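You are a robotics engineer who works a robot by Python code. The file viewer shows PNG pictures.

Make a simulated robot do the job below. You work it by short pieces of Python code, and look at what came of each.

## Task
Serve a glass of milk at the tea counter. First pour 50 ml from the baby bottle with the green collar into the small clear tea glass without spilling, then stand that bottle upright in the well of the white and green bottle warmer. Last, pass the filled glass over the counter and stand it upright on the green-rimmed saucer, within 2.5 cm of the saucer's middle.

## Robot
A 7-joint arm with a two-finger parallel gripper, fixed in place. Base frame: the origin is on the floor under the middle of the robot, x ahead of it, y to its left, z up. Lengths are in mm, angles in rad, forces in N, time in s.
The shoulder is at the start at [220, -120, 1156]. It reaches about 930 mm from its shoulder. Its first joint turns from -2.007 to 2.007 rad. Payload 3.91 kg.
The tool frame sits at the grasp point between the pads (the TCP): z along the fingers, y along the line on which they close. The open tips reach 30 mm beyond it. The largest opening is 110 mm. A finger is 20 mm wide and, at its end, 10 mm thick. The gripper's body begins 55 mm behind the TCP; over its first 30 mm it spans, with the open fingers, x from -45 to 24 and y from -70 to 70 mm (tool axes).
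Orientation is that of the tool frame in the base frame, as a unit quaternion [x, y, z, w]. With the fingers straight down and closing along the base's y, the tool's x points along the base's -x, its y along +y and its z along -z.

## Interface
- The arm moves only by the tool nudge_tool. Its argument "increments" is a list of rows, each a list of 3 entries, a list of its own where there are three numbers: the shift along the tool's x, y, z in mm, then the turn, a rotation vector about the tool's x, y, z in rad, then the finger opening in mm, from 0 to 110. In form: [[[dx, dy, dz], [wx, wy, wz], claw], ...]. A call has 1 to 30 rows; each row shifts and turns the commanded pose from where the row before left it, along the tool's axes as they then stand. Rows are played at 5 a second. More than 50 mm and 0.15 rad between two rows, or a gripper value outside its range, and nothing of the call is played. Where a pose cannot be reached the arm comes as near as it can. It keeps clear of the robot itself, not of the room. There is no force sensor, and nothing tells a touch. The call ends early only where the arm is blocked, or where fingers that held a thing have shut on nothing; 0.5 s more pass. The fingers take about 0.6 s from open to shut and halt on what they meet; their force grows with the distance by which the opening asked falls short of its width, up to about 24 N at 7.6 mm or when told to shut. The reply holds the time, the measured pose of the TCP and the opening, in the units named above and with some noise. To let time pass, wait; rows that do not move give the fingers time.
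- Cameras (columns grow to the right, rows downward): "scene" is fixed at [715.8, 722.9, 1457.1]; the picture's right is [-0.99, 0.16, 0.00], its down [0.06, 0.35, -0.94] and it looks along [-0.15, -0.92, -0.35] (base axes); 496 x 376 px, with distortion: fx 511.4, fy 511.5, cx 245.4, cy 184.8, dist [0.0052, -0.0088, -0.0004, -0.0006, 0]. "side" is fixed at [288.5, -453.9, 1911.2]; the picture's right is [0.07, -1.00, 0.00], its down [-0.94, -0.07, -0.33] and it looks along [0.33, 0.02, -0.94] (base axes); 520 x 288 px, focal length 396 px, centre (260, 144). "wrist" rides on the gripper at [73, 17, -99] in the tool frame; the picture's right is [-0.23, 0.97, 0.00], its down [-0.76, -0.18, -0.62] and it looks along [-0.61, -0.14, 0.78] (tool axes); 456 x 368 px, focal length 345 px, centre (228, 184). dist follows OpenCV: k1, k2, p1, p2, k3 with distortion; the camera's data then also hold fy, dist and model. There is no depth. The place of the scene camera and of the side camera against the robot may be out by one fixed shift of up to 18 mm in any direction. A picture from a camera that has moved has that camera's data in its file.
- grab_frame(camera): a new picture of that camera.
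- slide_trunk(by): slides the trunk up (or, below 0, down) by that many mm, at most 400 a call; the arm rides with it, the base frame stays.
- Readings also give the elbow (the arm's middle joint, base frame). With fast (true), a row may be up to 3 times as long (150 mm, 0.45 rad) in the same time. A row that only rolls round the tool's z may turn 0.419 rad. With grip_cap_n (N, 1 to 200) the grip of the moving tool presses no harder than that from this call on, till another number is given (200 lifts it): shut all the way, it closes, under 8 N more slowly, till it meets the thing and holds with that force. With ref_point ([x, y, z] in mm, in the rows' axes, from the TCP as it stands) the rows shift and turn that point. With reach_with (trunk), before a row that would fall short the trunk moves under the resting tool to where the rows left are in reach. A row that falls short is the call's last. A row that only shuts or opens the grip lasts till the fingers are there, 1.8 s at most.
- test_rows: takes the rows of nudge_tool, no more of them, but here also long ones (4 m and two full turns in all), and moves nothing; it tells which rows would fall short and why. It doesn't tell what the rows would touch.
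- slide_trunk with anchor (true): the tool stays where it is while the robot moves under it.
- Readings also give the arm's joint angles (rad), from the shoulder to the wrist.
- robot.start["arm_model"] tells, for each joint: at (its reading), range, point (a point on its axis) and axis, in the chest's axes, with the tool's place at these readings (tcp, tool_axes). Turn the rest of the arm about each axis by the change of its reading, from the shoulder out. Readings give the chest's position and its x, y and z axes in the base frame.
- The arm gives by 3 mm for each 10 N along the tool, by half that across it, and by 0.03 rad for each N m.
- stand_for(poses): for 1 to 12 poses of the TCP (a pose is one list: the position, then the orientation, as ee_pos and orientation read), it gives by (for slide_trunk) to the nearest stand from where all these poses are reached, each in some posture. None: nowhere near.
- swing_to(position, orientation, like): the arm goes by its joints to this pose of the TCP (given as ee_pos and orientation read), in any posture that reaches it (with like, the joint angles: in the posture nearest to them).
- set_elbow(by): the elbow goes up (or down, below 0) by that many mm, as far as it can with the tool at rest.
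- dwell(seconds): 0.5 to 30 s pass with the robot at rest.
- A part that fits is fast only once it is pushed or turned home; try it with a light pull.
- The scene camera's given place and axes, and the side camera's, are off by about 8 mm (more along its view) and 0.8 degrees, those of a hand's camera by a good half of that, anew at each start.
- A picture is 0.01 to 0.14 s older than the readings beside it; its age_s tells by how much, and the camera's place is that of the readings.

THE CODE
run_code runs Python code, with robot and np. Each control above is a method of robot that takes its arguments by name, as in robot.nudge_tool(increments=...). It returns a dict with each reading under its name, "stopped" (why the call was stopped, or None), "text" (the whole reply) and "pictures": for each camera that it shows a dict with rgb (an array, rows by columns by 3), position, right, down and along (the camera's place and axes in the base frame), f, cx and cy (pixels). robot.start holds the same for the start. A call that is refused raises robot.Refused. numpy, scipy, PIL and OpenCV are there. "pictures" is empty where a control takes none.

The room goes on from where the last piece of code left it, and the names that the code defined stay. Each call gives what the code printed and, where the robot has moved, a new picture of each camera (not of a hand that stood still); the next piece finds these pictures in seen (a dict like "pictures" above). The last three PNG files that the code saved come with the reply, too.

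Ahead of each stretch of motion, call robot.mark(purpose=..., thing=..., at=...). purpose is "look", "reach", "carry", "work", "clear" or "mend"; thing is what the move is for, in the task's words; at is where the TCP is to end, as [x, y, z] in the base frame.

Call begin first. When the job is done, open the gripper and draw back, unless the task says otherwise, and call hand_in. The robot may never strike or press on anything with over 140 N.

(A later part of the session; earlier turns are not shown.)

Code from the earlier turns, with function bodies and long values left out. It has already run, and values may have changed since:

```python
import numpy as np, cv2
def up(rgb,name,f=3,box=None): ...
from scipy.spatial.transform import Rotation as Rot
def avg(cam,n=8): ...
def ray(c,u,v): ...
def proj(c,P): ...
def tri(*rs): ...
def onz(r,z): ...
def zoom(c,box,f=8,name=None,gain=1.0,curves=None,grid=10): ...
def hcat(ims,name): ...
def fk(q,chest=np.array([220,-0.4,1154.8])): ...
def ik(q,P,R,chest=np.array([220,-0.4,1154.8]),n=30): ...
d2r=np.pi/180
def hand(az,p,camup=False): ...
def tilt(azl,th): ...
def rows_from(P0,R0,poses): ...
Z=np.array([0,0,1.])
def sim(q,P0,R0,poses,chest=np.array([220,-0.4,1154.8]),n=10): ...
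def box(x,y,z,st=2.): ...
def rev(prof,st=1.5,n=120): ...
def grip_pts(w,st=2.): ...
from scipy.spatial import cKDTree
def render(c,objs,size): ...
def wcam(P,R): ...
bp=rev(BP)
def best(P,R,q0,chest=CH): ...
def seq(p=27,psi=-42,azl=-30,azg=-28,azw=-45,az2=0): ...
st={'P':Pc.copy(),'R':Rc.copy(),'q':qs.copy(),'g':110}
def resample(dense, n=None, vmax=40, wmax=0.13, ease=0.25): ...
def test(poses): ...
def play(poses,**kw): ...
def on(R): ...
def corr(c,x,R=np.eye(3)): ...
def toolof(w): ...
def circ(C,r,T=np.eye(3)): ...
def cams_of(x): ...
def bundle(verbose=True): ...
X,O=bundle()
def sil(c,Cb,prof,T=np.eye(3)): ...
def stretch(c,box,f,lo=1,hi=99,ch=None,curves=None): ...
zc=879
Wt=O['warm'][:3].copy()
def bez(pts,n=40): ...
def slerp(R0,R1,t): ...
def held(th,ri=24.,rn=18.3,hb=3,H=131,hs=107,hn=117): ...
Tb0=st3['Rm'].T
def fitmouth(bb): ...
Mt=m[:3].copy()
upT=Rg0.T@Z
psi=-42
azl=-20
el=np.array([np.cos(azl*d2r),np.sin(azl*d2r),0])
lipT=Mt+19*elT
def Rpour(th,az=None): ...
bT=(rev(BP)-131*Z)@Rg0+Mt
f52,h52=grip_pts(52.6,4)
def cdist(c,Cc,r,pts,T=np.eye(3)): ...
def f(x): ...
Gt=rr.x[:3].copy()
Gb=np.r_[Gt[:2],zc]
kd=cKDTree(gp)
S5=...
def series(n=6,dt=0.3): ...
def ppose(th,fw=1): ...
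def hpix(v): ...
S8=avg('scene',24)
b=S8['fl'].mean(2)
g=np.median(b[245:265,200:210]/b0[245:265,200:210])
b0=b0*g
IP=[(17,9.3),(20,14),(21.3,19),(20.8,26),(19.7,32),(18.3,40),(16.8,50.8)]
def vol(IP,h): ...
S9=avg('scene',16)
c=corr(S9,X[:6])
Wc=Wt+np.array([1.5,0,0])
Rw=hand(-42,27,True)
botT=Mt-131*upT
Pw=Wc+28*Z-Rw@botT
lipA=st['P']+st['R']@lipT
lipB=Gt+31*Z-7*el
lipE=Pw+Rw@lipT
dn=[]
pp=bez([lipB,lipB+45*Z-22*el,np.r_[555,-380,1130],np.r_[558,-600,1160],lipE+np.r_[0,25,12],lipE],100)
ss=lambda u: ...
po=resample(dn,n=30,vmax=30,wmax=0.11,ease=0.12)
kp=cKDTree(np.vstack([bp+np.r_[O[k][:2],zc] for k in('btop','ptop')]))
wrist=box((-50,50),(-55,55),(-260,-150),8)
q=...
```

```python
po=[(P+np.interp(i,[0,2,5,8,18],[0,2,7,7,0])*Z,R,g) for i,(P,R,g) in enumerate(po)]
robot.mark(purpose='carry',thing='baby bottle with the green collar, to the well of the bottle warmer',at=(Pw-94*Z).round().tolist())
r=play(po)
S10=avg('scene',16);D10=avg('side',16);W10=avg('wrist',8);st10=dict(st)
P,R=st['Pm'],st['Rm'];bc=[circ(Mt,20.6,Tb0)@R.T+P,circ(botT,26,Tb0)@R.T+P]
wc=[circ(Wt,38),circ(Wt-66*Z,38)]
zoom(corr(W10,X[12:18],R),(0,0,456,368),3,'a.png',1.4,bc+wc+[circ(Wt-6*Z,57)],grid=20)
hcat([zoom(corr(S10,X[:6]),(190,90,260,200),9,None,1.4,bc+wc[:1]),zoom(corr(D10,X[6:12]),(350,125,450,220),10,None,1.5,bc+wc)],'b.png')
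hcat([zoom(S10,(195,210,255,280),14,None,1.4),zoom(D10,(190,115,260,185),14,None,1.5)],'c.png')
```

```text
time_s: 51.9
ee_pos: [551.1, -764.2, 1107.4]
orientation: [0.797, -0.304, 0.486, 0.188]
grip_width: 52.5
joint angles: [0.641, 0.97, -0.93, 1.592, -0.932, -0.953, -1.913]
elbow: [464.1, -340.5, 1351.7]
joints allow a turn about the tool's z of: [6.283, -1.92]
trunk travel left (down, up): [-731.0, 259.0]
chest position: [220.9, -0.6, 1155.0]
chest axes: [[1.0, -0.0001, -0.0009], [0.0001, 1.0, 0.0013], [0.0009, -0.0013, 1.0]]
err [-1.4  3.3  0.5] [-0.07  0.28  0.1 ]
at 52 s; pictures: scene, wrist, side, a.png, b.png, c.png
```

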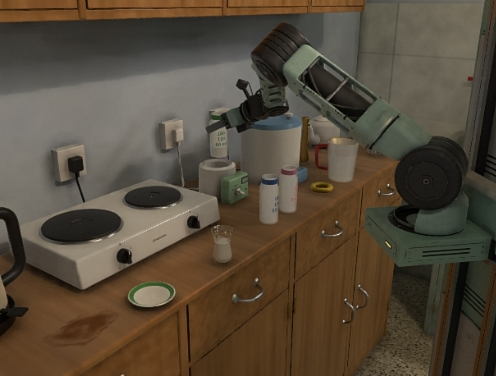

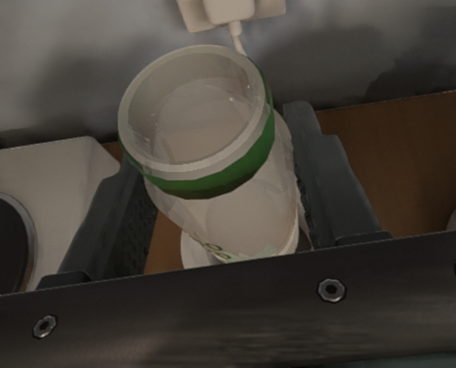

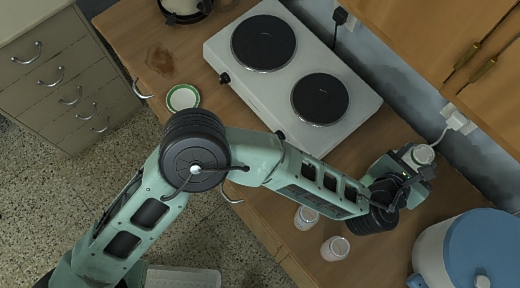

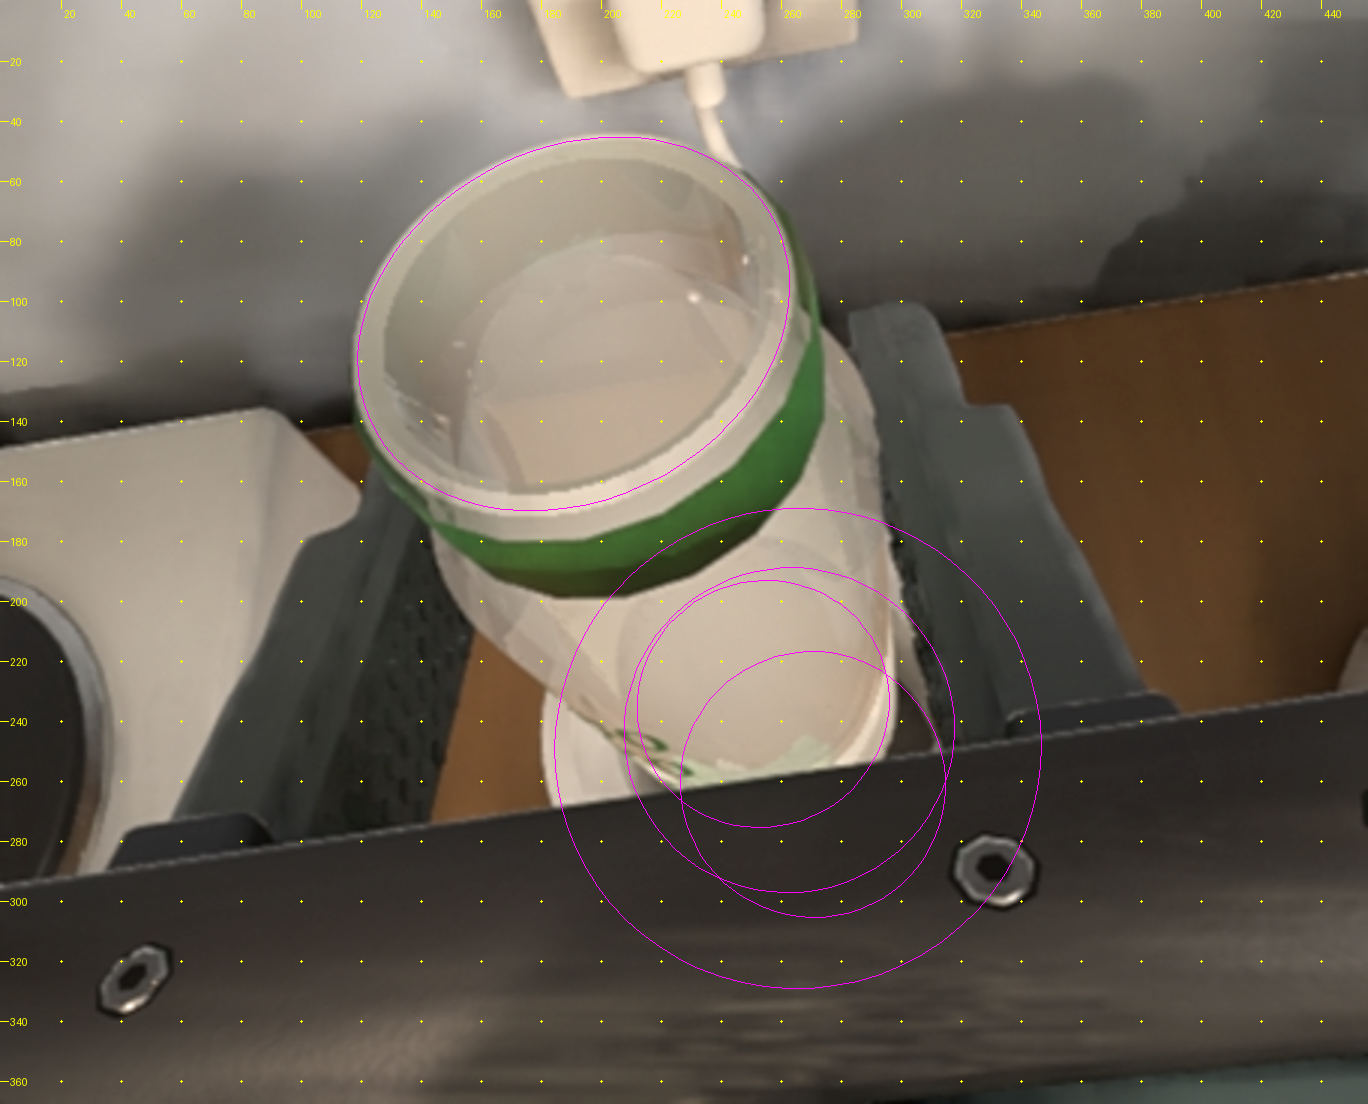

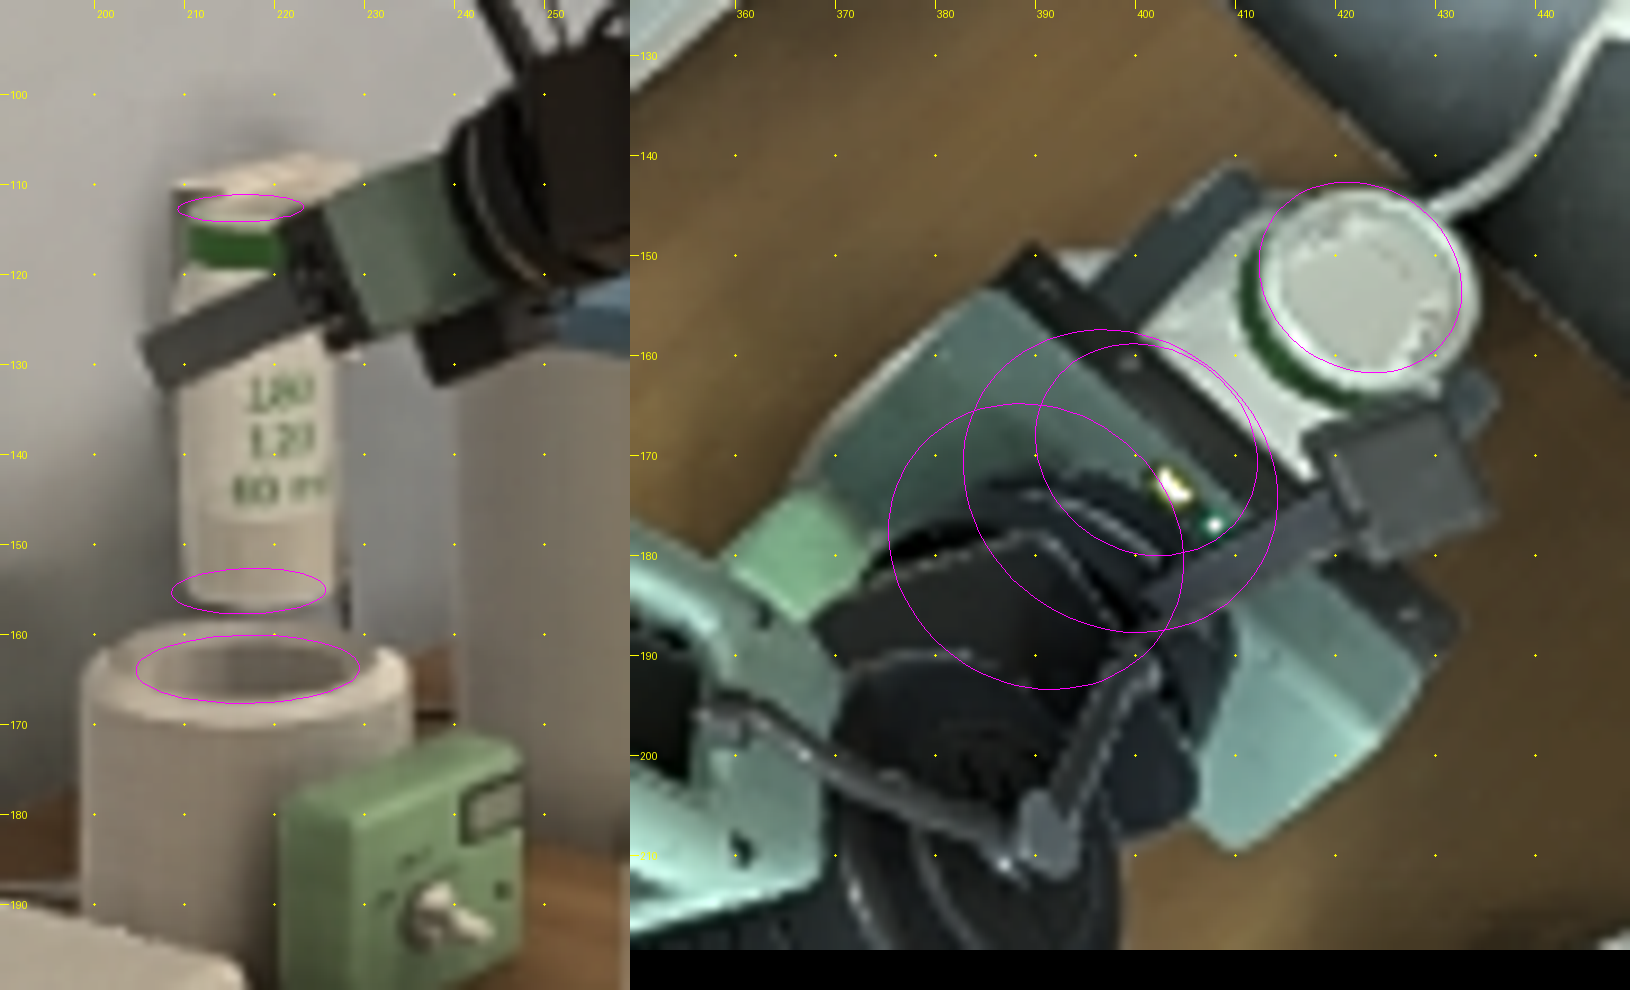

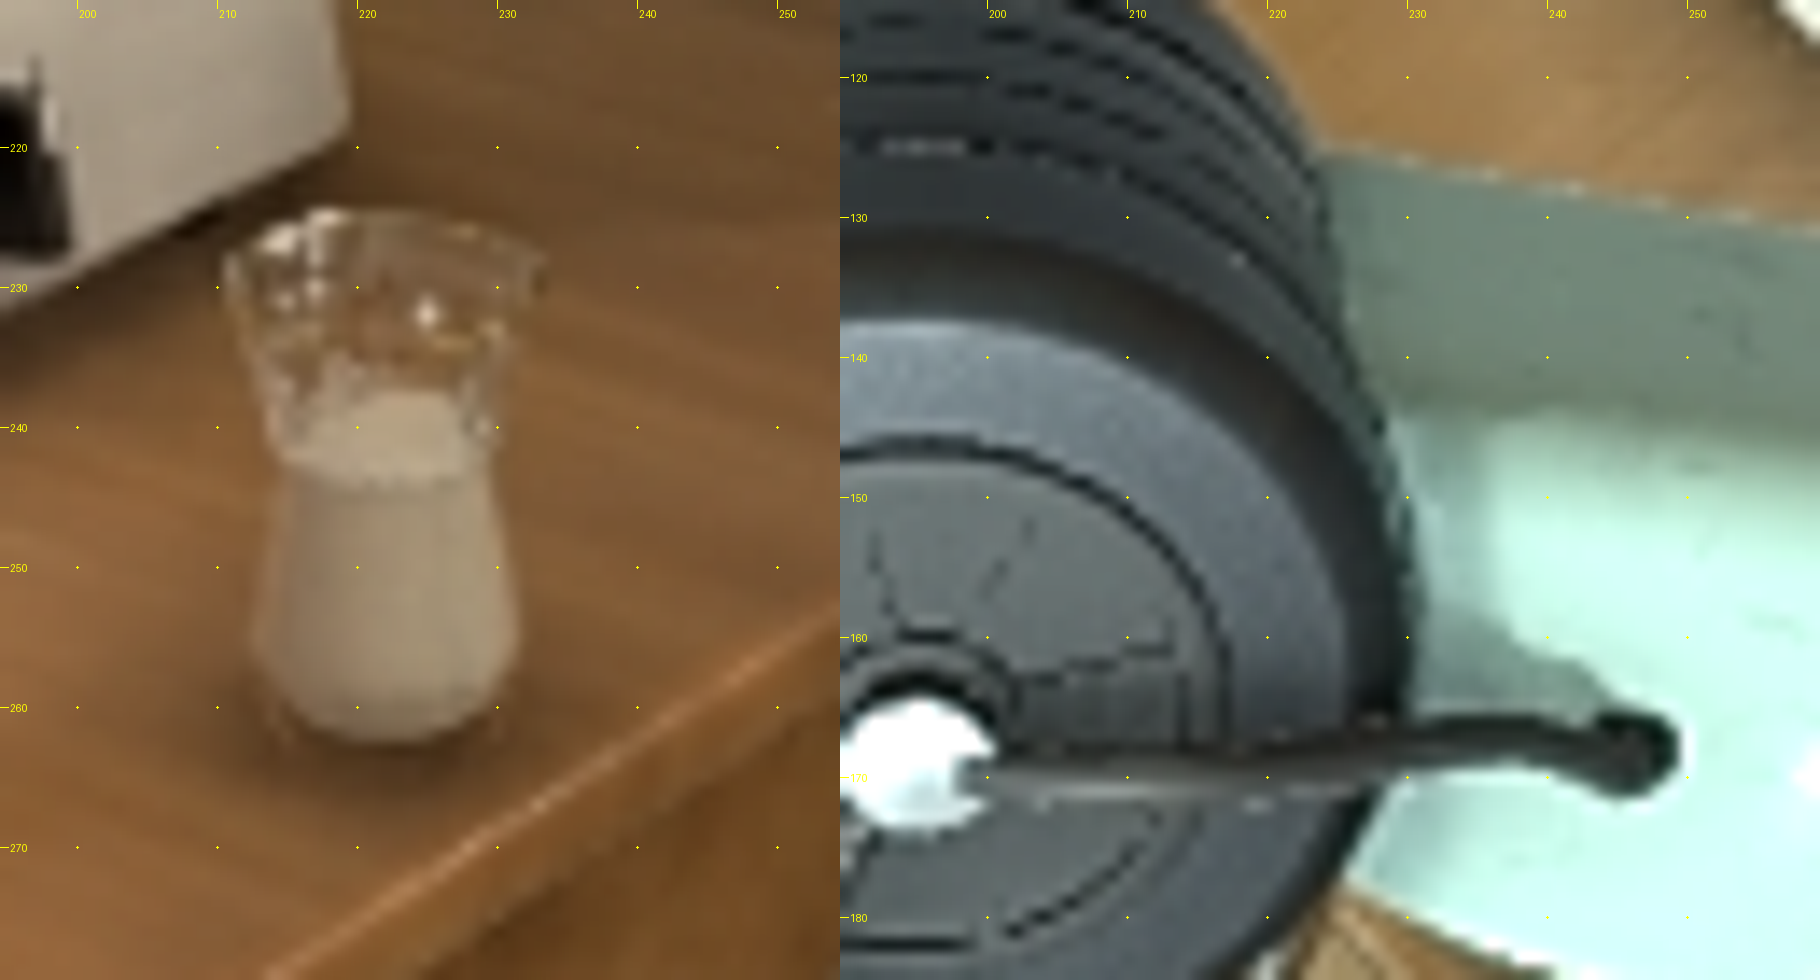

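```python
P0=st['P'].copy();Pe=P0+np.array([3.5,0,-94.5])
pp=bez([P0,P0+[3.5,0,-12],P0+[3.5,0,-30],Pe]);dense=[(p,st['R'],38) for p in pp]
po=resample(dense,vmax=14,ease=0.35)
if 'every row' in test(po):
    r=play(po)
    S11=avg('scene',12);D11=avg('side',12);W11=avg('wrist',8)
    P,R=st['Pm'],st['Rm'];bc=[circ(Mt,20.6,Tb0)@R.T+P]
    hcat([zoom(W10,(100,30,320,270),4,None,1.4,grid=20),zoom(W11,(100,30,320,270),4,None,1.4,grid=20)],'a.png')
    hcat([zoom(corr(S11,X[:6]),(190,115,270,205),11,None,1.5,bc),zoom(corr(D11,X[6:12]),(350,125,450,220),10,None,1.5,bc)],'b.png')
```

```text
11 rows, max 13.2 0.0
every row is in reach
time_s: 54.5
ee_pos: [555.1, -765.9, 1014.3]
orientation: [0.798, -0.303, 0.487, 0.187]
grip_width: 52.5
joint angles: [0.668, 1.134, -0.866, 1.585, -0.737, -0.993, -2.054]
elbow: [481.7, -363.4, 1294.3]
joints allow a turn about the tool's z of: [6.283, -1.745]
trunk travel left (down, up): [-731.0, 259.0]
chest position: [220.9, -0.6, 1155.0]
chest axes: [[1.0, 0.0, -0.0009], [0.0, 1.0, 0.0013], [0.0009, -0.0013, 1.0]]
err [-0.9  1.6  1.9] [-0.05  0.23  0.3 ]
at 55 s; pictures: scene, wrist, side, a.png, b.png
```

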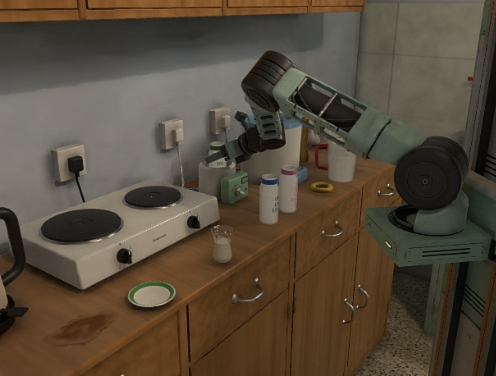

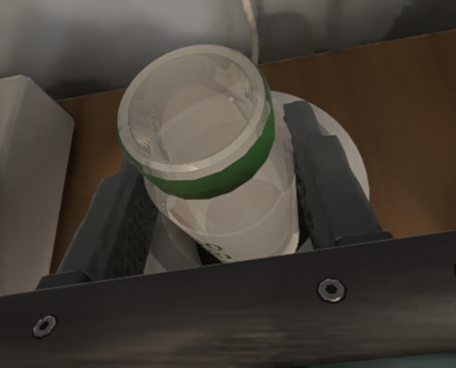

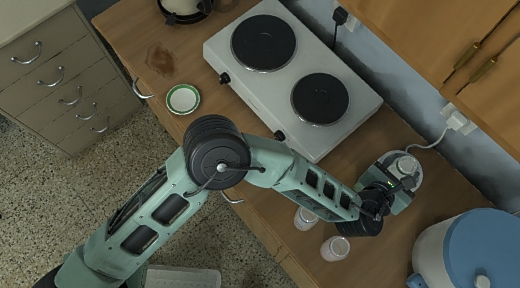

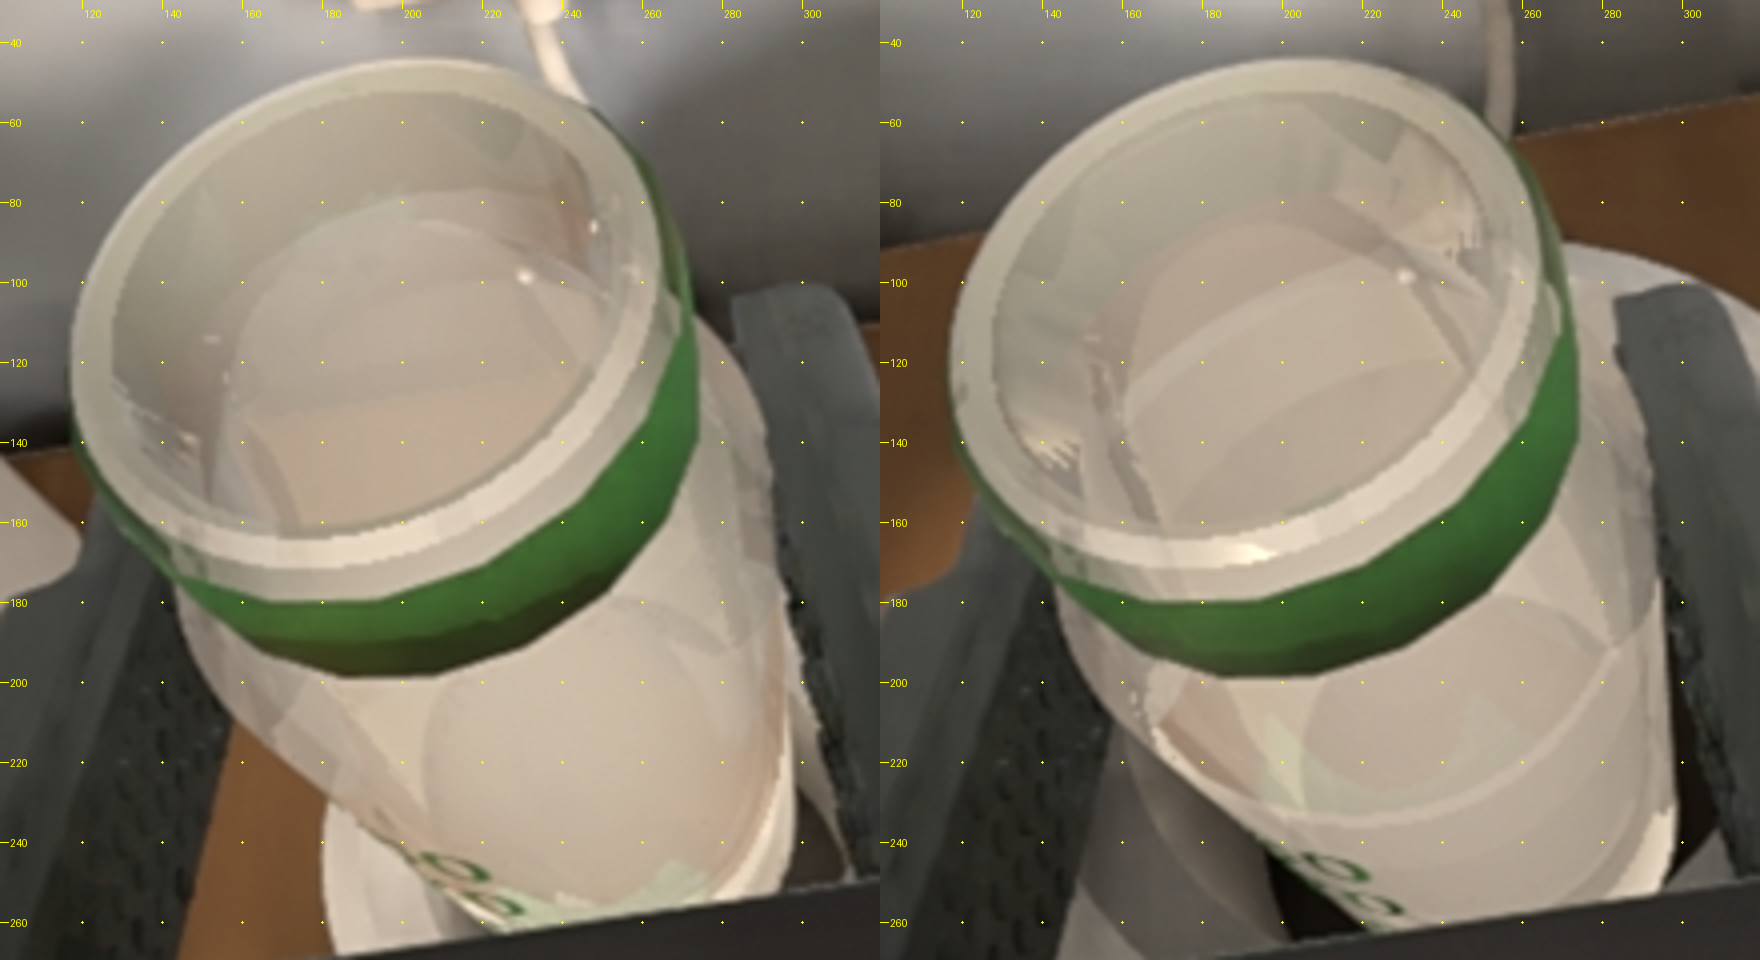

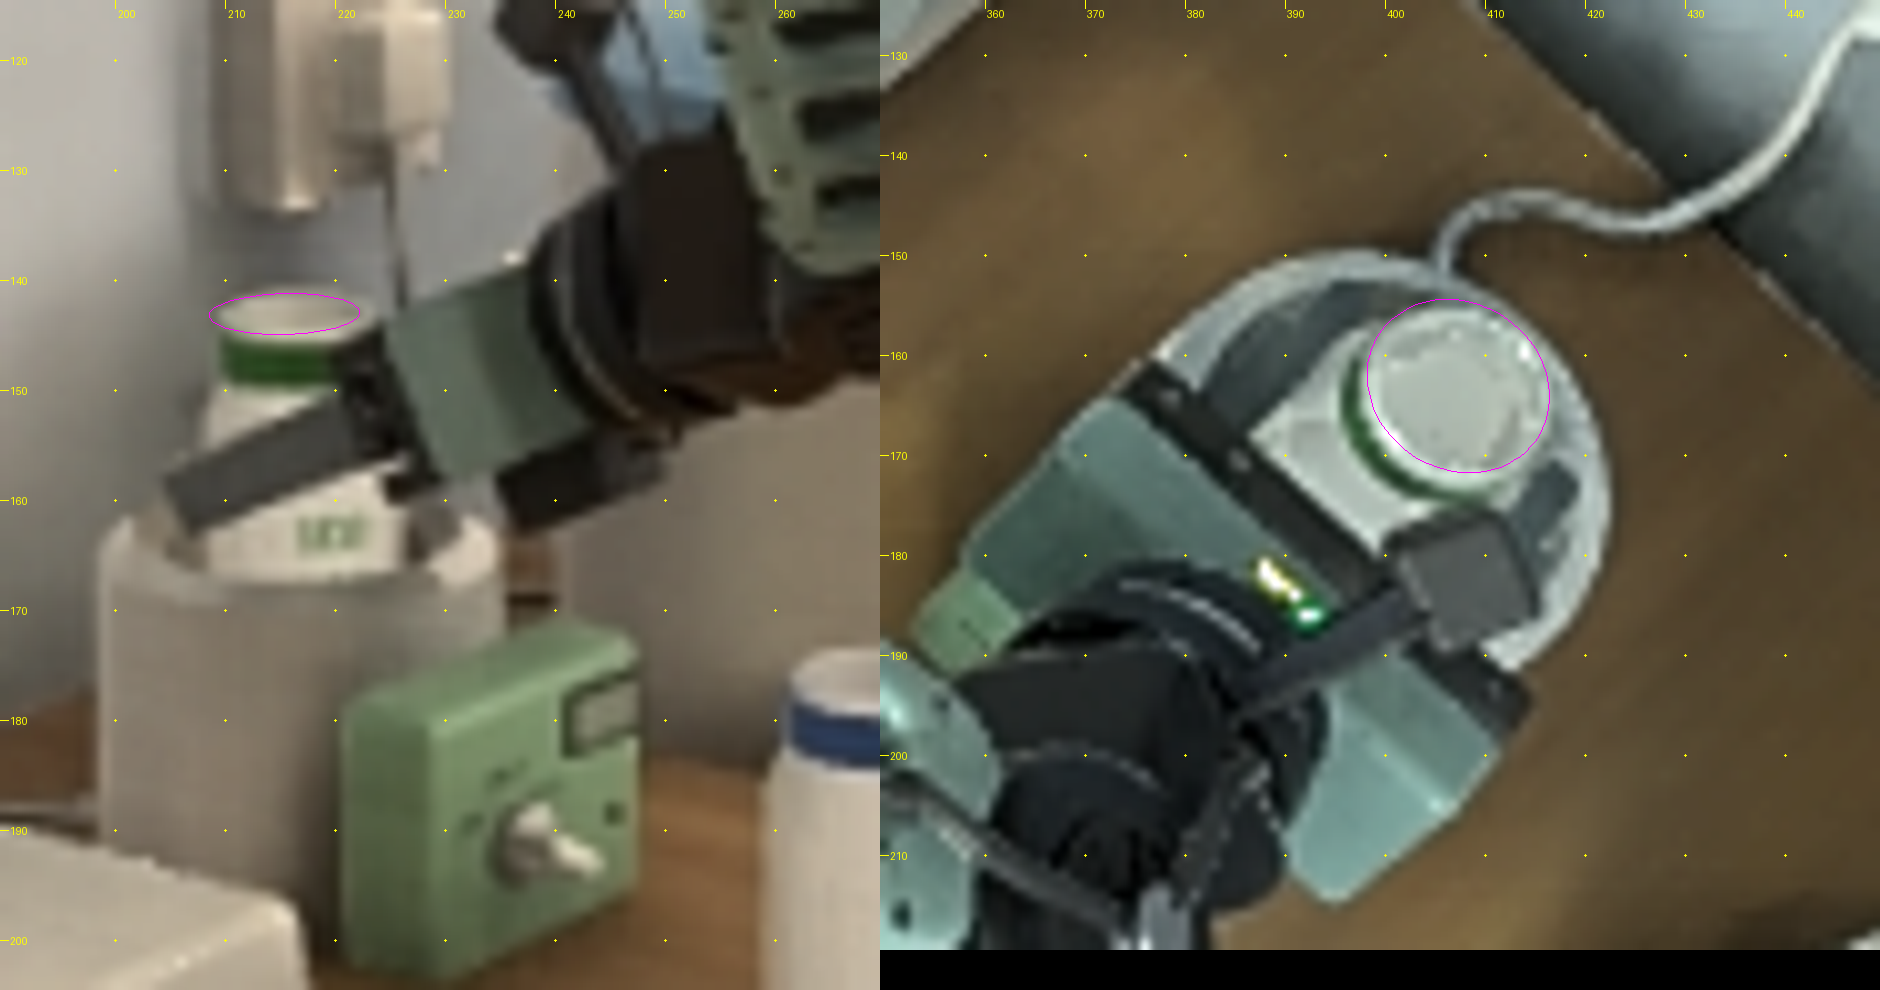

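```python
r=play([(st['P']-1.7*Z,st['R'],38),(st['P']-3.4*Z,st['R'],38)])
W12=avg('wrist',8)
def meanpose(n=12):
    a=[toolof(robot.grab_frame(camera='wrist')['pictures']['wrist']) for _ in range(n)]
    return np.mean([x[0] for x in a],0),Rot.from_matrix([x[1] for x in a]).mean().as_matrix(),np.std([x[0] for x in a],0)
Pm,Rm,sd=meanpose();print(Pm-st['P'],sd,Rot.from_matrix(Rm@st['R'].T).as_rotvec()/d2r)
hcat([zoom(W11,(100,30,400,280),3,None,1.4,grid=20),zoom(W12,(100,30,400,280),3,None,1.4,grid=20)],'a.png')
```

```text
time_s: 55.1
ee_pos: [554.6, -765.3, 1009.1]
orientation: [0.797, -0.304, 0.486, 0.188]
grip_width: 52.5
joint angles: [0.668, 1.14, -0.864, 1.585, -0.731, -0.995, -2.059]
elbow: [481.8, -364.6, 1293.2]
joints allow a turn about the tool's z of: [6.283, -1.745]
trunk travel left (down, up): [-731.0, 259.0]
chest position: [220.9, -0.6, 1155.0]
chest axes: [[1.0, 0.0, -0.0009], [0.0, 1.0, 0.0013], [0.0009, -0.0013, 1.0]]
err [-1.4  2.2  0.1] [-0.07  0.28  0.1 ]
[-1.30279932  2.87415473  2.36057888] [1.13686838e-13 0.00000000e+00 2.27373675e-13] [-0.09184687  0.29622954  0.22432964]
at 55 s; pictures: scene, wrist, side, a.png
```

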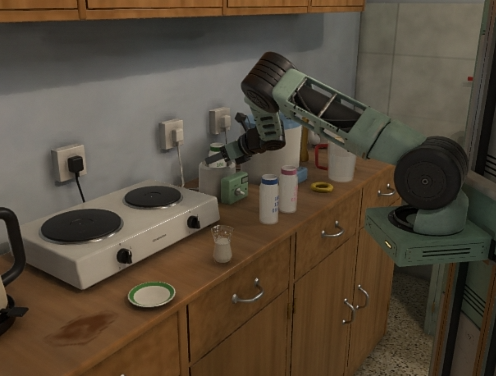

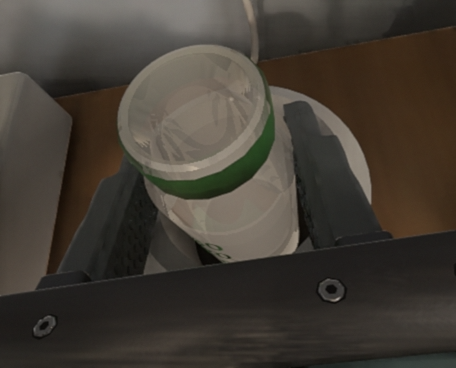

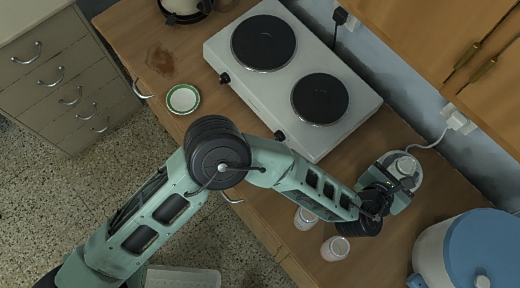

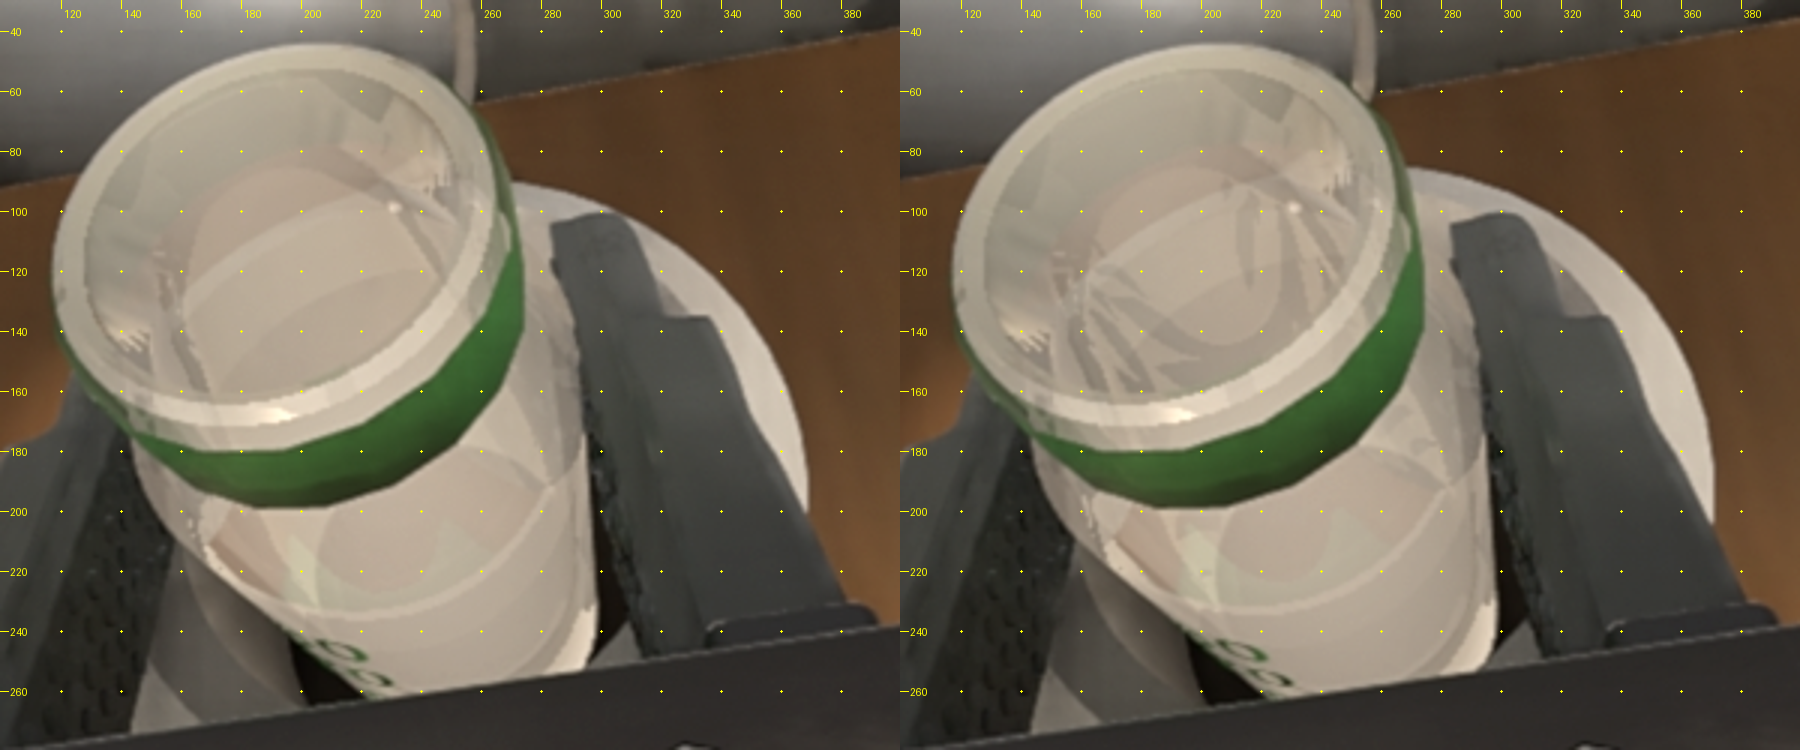

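```python
robot.mark(purpose='clear',thing='baby bottle with the green collar',at=(st['P']-70*st['R'][:,2]+25*Z).round().tolist())
r=play([(st['P'],st['R'],78)])
W13=avg('wrist',8)
hcat([zoom(W12,(100,30,400,280),3,None,1.4,grid=20),zoom(W13,(100,30,400,280),3,None,1.4,grid=20)],'a.png')
Bw=st['P']+st['R']@botT;kw=cKDTree(bp+Bw)
R2=hand(10,27,True);Pg2=Gb+52*Z-8*R2[:,2];Ppre=Pg2-48*R2[:,2]+48*Z
P0,R0=st['P'].copy(),st['R'].copy()
pp=bez([P0,P0-90*R0[:,2]+20*Z,np.r_[490,-690,1110],np.r_[540,-480,1085],Ppre+np.r_[-15,-12,45],Ppre],100)
dense=[(p,hand(-42+52*ss((i/100-0.15)/0.75),27,True),78) for i,p in enumerate(pp)]
po=resample(dense,vmax=30,wmax=0.1,ease=0.2);q=st['q'];f78,h78=grip_pts(78,6);al=np.vstack([f78,h78,wrist])
for P,R,_ in po:
    q,e=ik(q,P,R);x=al@R.T+P;print(P.round(),q.round(2),[round(k.query(x)[0].min()) for k in(kw,kp,kd)])
test(po);print(proj(wcam(Ppre,R2),[Gt,Gb,O['saucer'][:3]]))
```

```text
time_s: 55.9
ee_pos: [554.4, -765.1, 1009.1]
orientation: [0.795, -0.307, 0.488, 0.188]
grip_width: 77.6
joint angles: [0.668, 1.14, -0.862, 1.587, -0.723, -0.998, -2.061]
elbow: [481.8, -364.6, 1293.2]
joints allow a turn about the tool's z of: [6.283, -1.745]
trunk travel left (down, up): [-731.0, 259.0]
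chest position: [220.9, -0.6, 1155.1]
chest axes: [[1.0, 0.0, -0.0009], [0.0, 1.0, 0.0013], [0.0009, -0.0013, 1.0]]
err [-1.6  2.4  0.1] [-0.02 -0.08 -0.2 ]
[ 554. -766. 1011.] [ 0.67  1.15 -0.86  1.58 -0.73 -0.99 -2.05] [11, 46, 283]
[ 547. -760. 1018.] [ 0.67  1.12 -0.87  1.61 -0.74 -1.01 -2.06] [11, 48, 281]
[ 537. -749. 1030.] [ 0.65  1.09 -0.88  1.67 -0.75 -1.03 -2.08] [13, 51, 277]
[ 525. -732. 1045.] [ 0.63  1.03 -0.91  1.75 -0.77 -1.06 -2.1 ] [20, 59, 272]
[ 516. -709. 1061.] [ 0.59  0.97 -0.93  1.85 -0.79 -1.1  -2.13] [32, 62, 264]
[ 512. -681. 1071.] [ 0.57  0.93 -0.95  1.93 -0.84 -1.16 -2.18] [49, 60, 252]
[ 511. -652. 1077.] [ 0.55  0.89 -0.96  2.   -0.89 -1.24 -2.23] [67, 56, 235]
[ 512. -623. 1080.] [ 0.53  0.86 -0.97  2.06 -0.95 -1.31 -2.29] [87, 54, 218]
[ 514. -593. 1081.] [ 0.51  0.83 -0.98  2.11 -1.01 -1.38 -2.34] [111, 55, 201]
[ 517. -564. 1080.] [ 0.49  0.81 -0.98  2.16 -1.06 -1.43 -2.41] [138, 54, 186]
[ 520. -534. 1077.] [ 0.48  0.8  -0.98  2.21 -1.11 -1.49 -2.47] [165, 51, 160]
[ 524. -505. 1073.] [ 0.45  0.79 -0.98  2.25 -1.16 -1.53 -2.53] [192, 47, 133]
[ 527. -476. 1067.] [ 0.43  0.79 -0.97  2.29 -1.2  -1.57 -2.6 ] [219, 41, 109]
[ 530. -447. 1061.] [ 0.41  0.79 -0.96  2.33 -1.24 -1.6  -2.67] [245, 40, 88]
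[ 533. -419. 1052.] [ 0.38  0.8  -0.95  2.37 -1.26 -1.62 -2.73] [266, 52, 71]
[ 536. -392. 1041.] [ 0.36  0.81 -0.92  2.42 -1.27 -1.64 -2.8 ] [286, 67, 58]
[ 539. -369. 1029.] [ 0.34  0.83 -0.89  2.46 -1.24 -1.65 -2.86] [305, 81, 46]
[ 542. -355. 1017.] [ 0.33  0.86 -0.86  2.49 -1.2  -1.66 -2.89] [318, 91, 37]
[ 544. -350. 1008.] [ 0.32  0.88 -0.84  2.49 -1.17 -1.67 -2.91] [323, 94, 31]
[ 545. -348. 1004.] [ 0.32  0.89 -0.83  2.49 -1.16 -1.67 -2.92] [324, 94, 28]
20 rows, max 29.7 0.09
every row is in reach
[[233.48616256 125.80213276]
 [254.87475642 187.79219894]
 [113.2542209   28.68307852]]
at 56 s; pictures: scene, wrist, side, a.png
```

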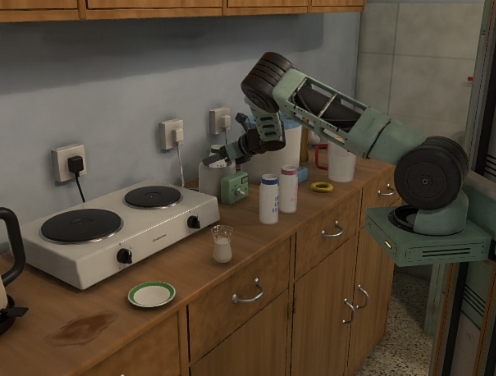

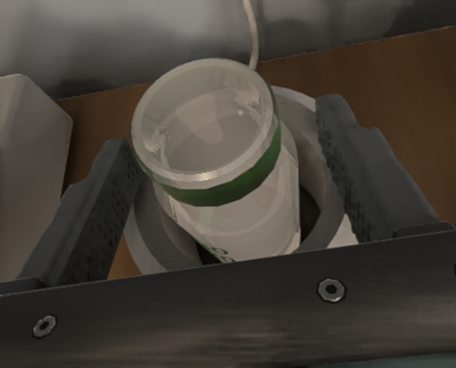

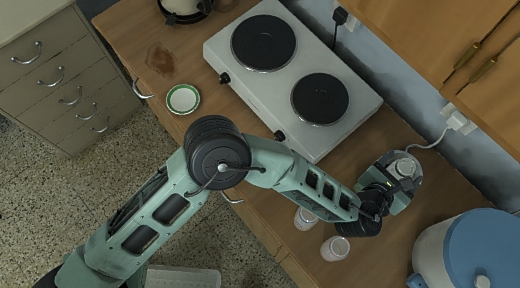

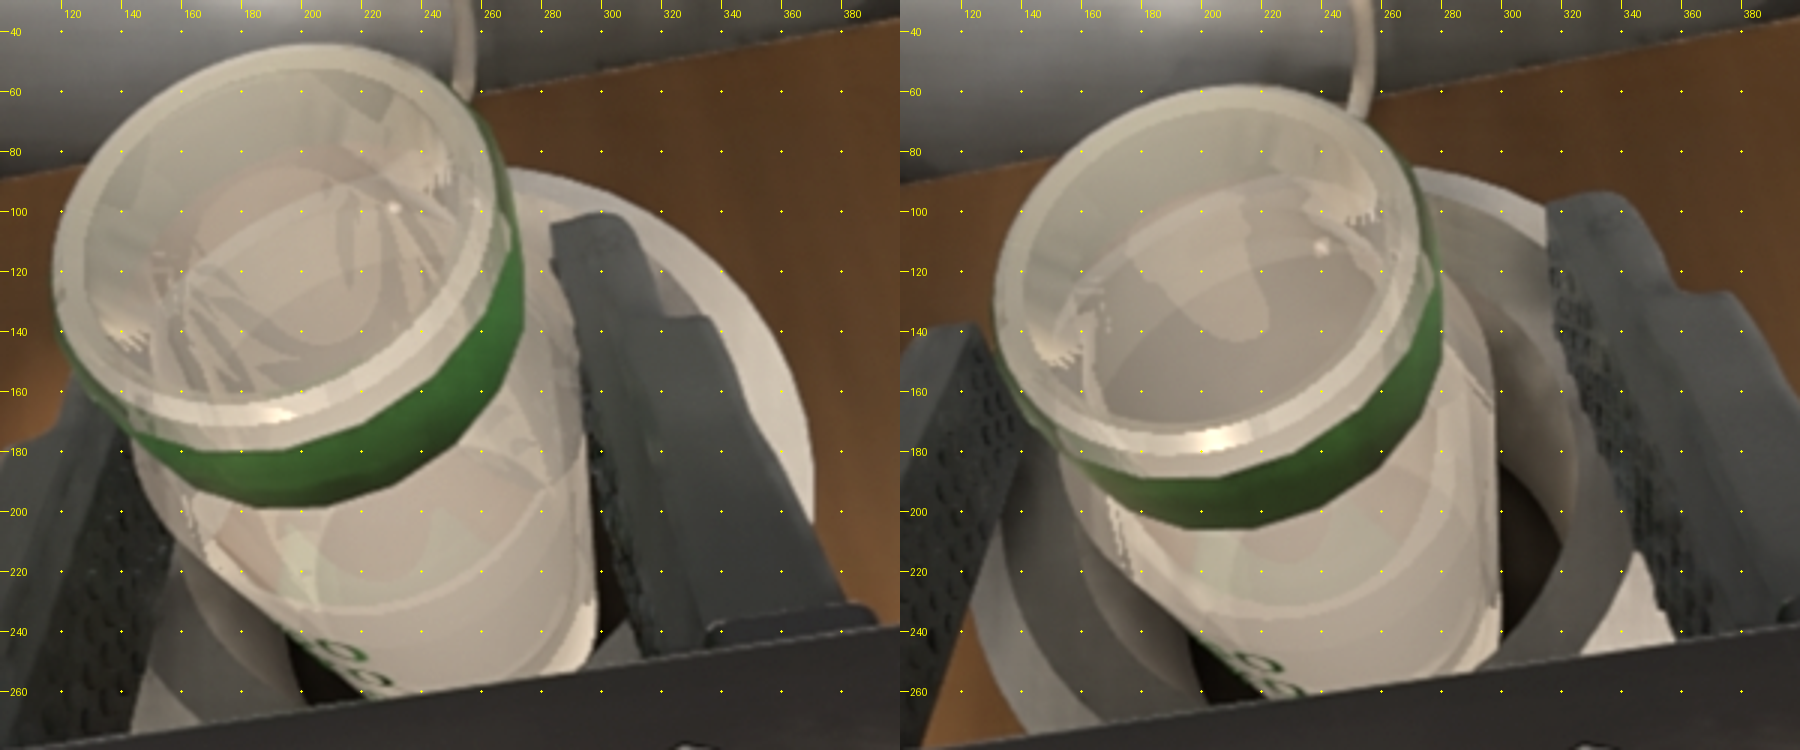

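```python
R2=hand(6,27,True);Pg2=Gb+52*Z-8*R2[:,2];Ppre=Pg2-40*R2[:,2]+48*Z
pp=bez([P0,P0-90*R0[:,2]+25*Z,np.r_[490,-690,1110],np.r_[540,-480,1085],Ppre+np.r_[-12,-12,45],Ppre],100)
dense=[(p,hand(-42+48*ss((i/100-0.15)/0.75),27,True),78) for i,p in enumerate(pp)]
po=resample(dense,vmax=30,wmax=0.1,ease=0.2)
Sc=O['saucer'][:3].copy();R3=hand(6,27,True);Ps=np.r_[Sc[:2],zc+58]-8*R3[:,2]
rest=[(Pg2,R2,78),(Pg2+45*Z,R2,78),(Ps+40*Z,R3,78),(Ps,R3,78),(Ps-90*R3[:,2]+40*Z,R3,78)]
if 'every row' in test(po+rest):
    robot.mark(purpose='reach',thing='filled tea glass',at=Pg2.round().tolist())
    r=play(po)
    S14=avg('scene',16);D14=avg('side',12);W14=avg('wrist',16);st14=dict(st)
    c14=corr(wcam(st['Pm'],st['Rm'])|{'rgb':W14['rgb'],'fl':W14['fl']},X[12:18],st['Rm'])
    zoom(c14,(20,0,380,270),4,'a.png',1.4,[circ(Gt,25.3),circ(Sc,47.8),circ(Gb+19*Z,22.5)],grid=20)
    hcat([zoom(S14,(185,120,265,210),11,None,1.5),zoom(D14,(345,130,440,225),10,None,1.5)],'b.png')
```

```text
26 rows, max 213.7 0.08
every row is in reach
time_s: 61.0
ee_pos: [550.7, -341.7, 1003.4]
orientation: [0.852, 0.044, 0.522, -0.027]
grip_width: 77.6
joint angles: [0.291, 0.869, -0.803, 2.541, -1.058, -1.641, -2.908]
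elbow: [507.1, -235.0, 1381.4]
joints allow a turn about the tool's z of: [6.283, -0.349]
trunk travel left (down, up): [-731.0, 259.0]
chest position: [220.9, -0.1, 1155.0]
chest axes: [[1.0, 0.0, -0.0009], [0.0, 1.0, 0.0009], [0.0009, -0.0009, 1.0]]
err [-1.2  2.5  2.6] [ 0.    0.01 -0.08]
at 61 s; pictures: scene, wrist, side, a.png, b.png
```

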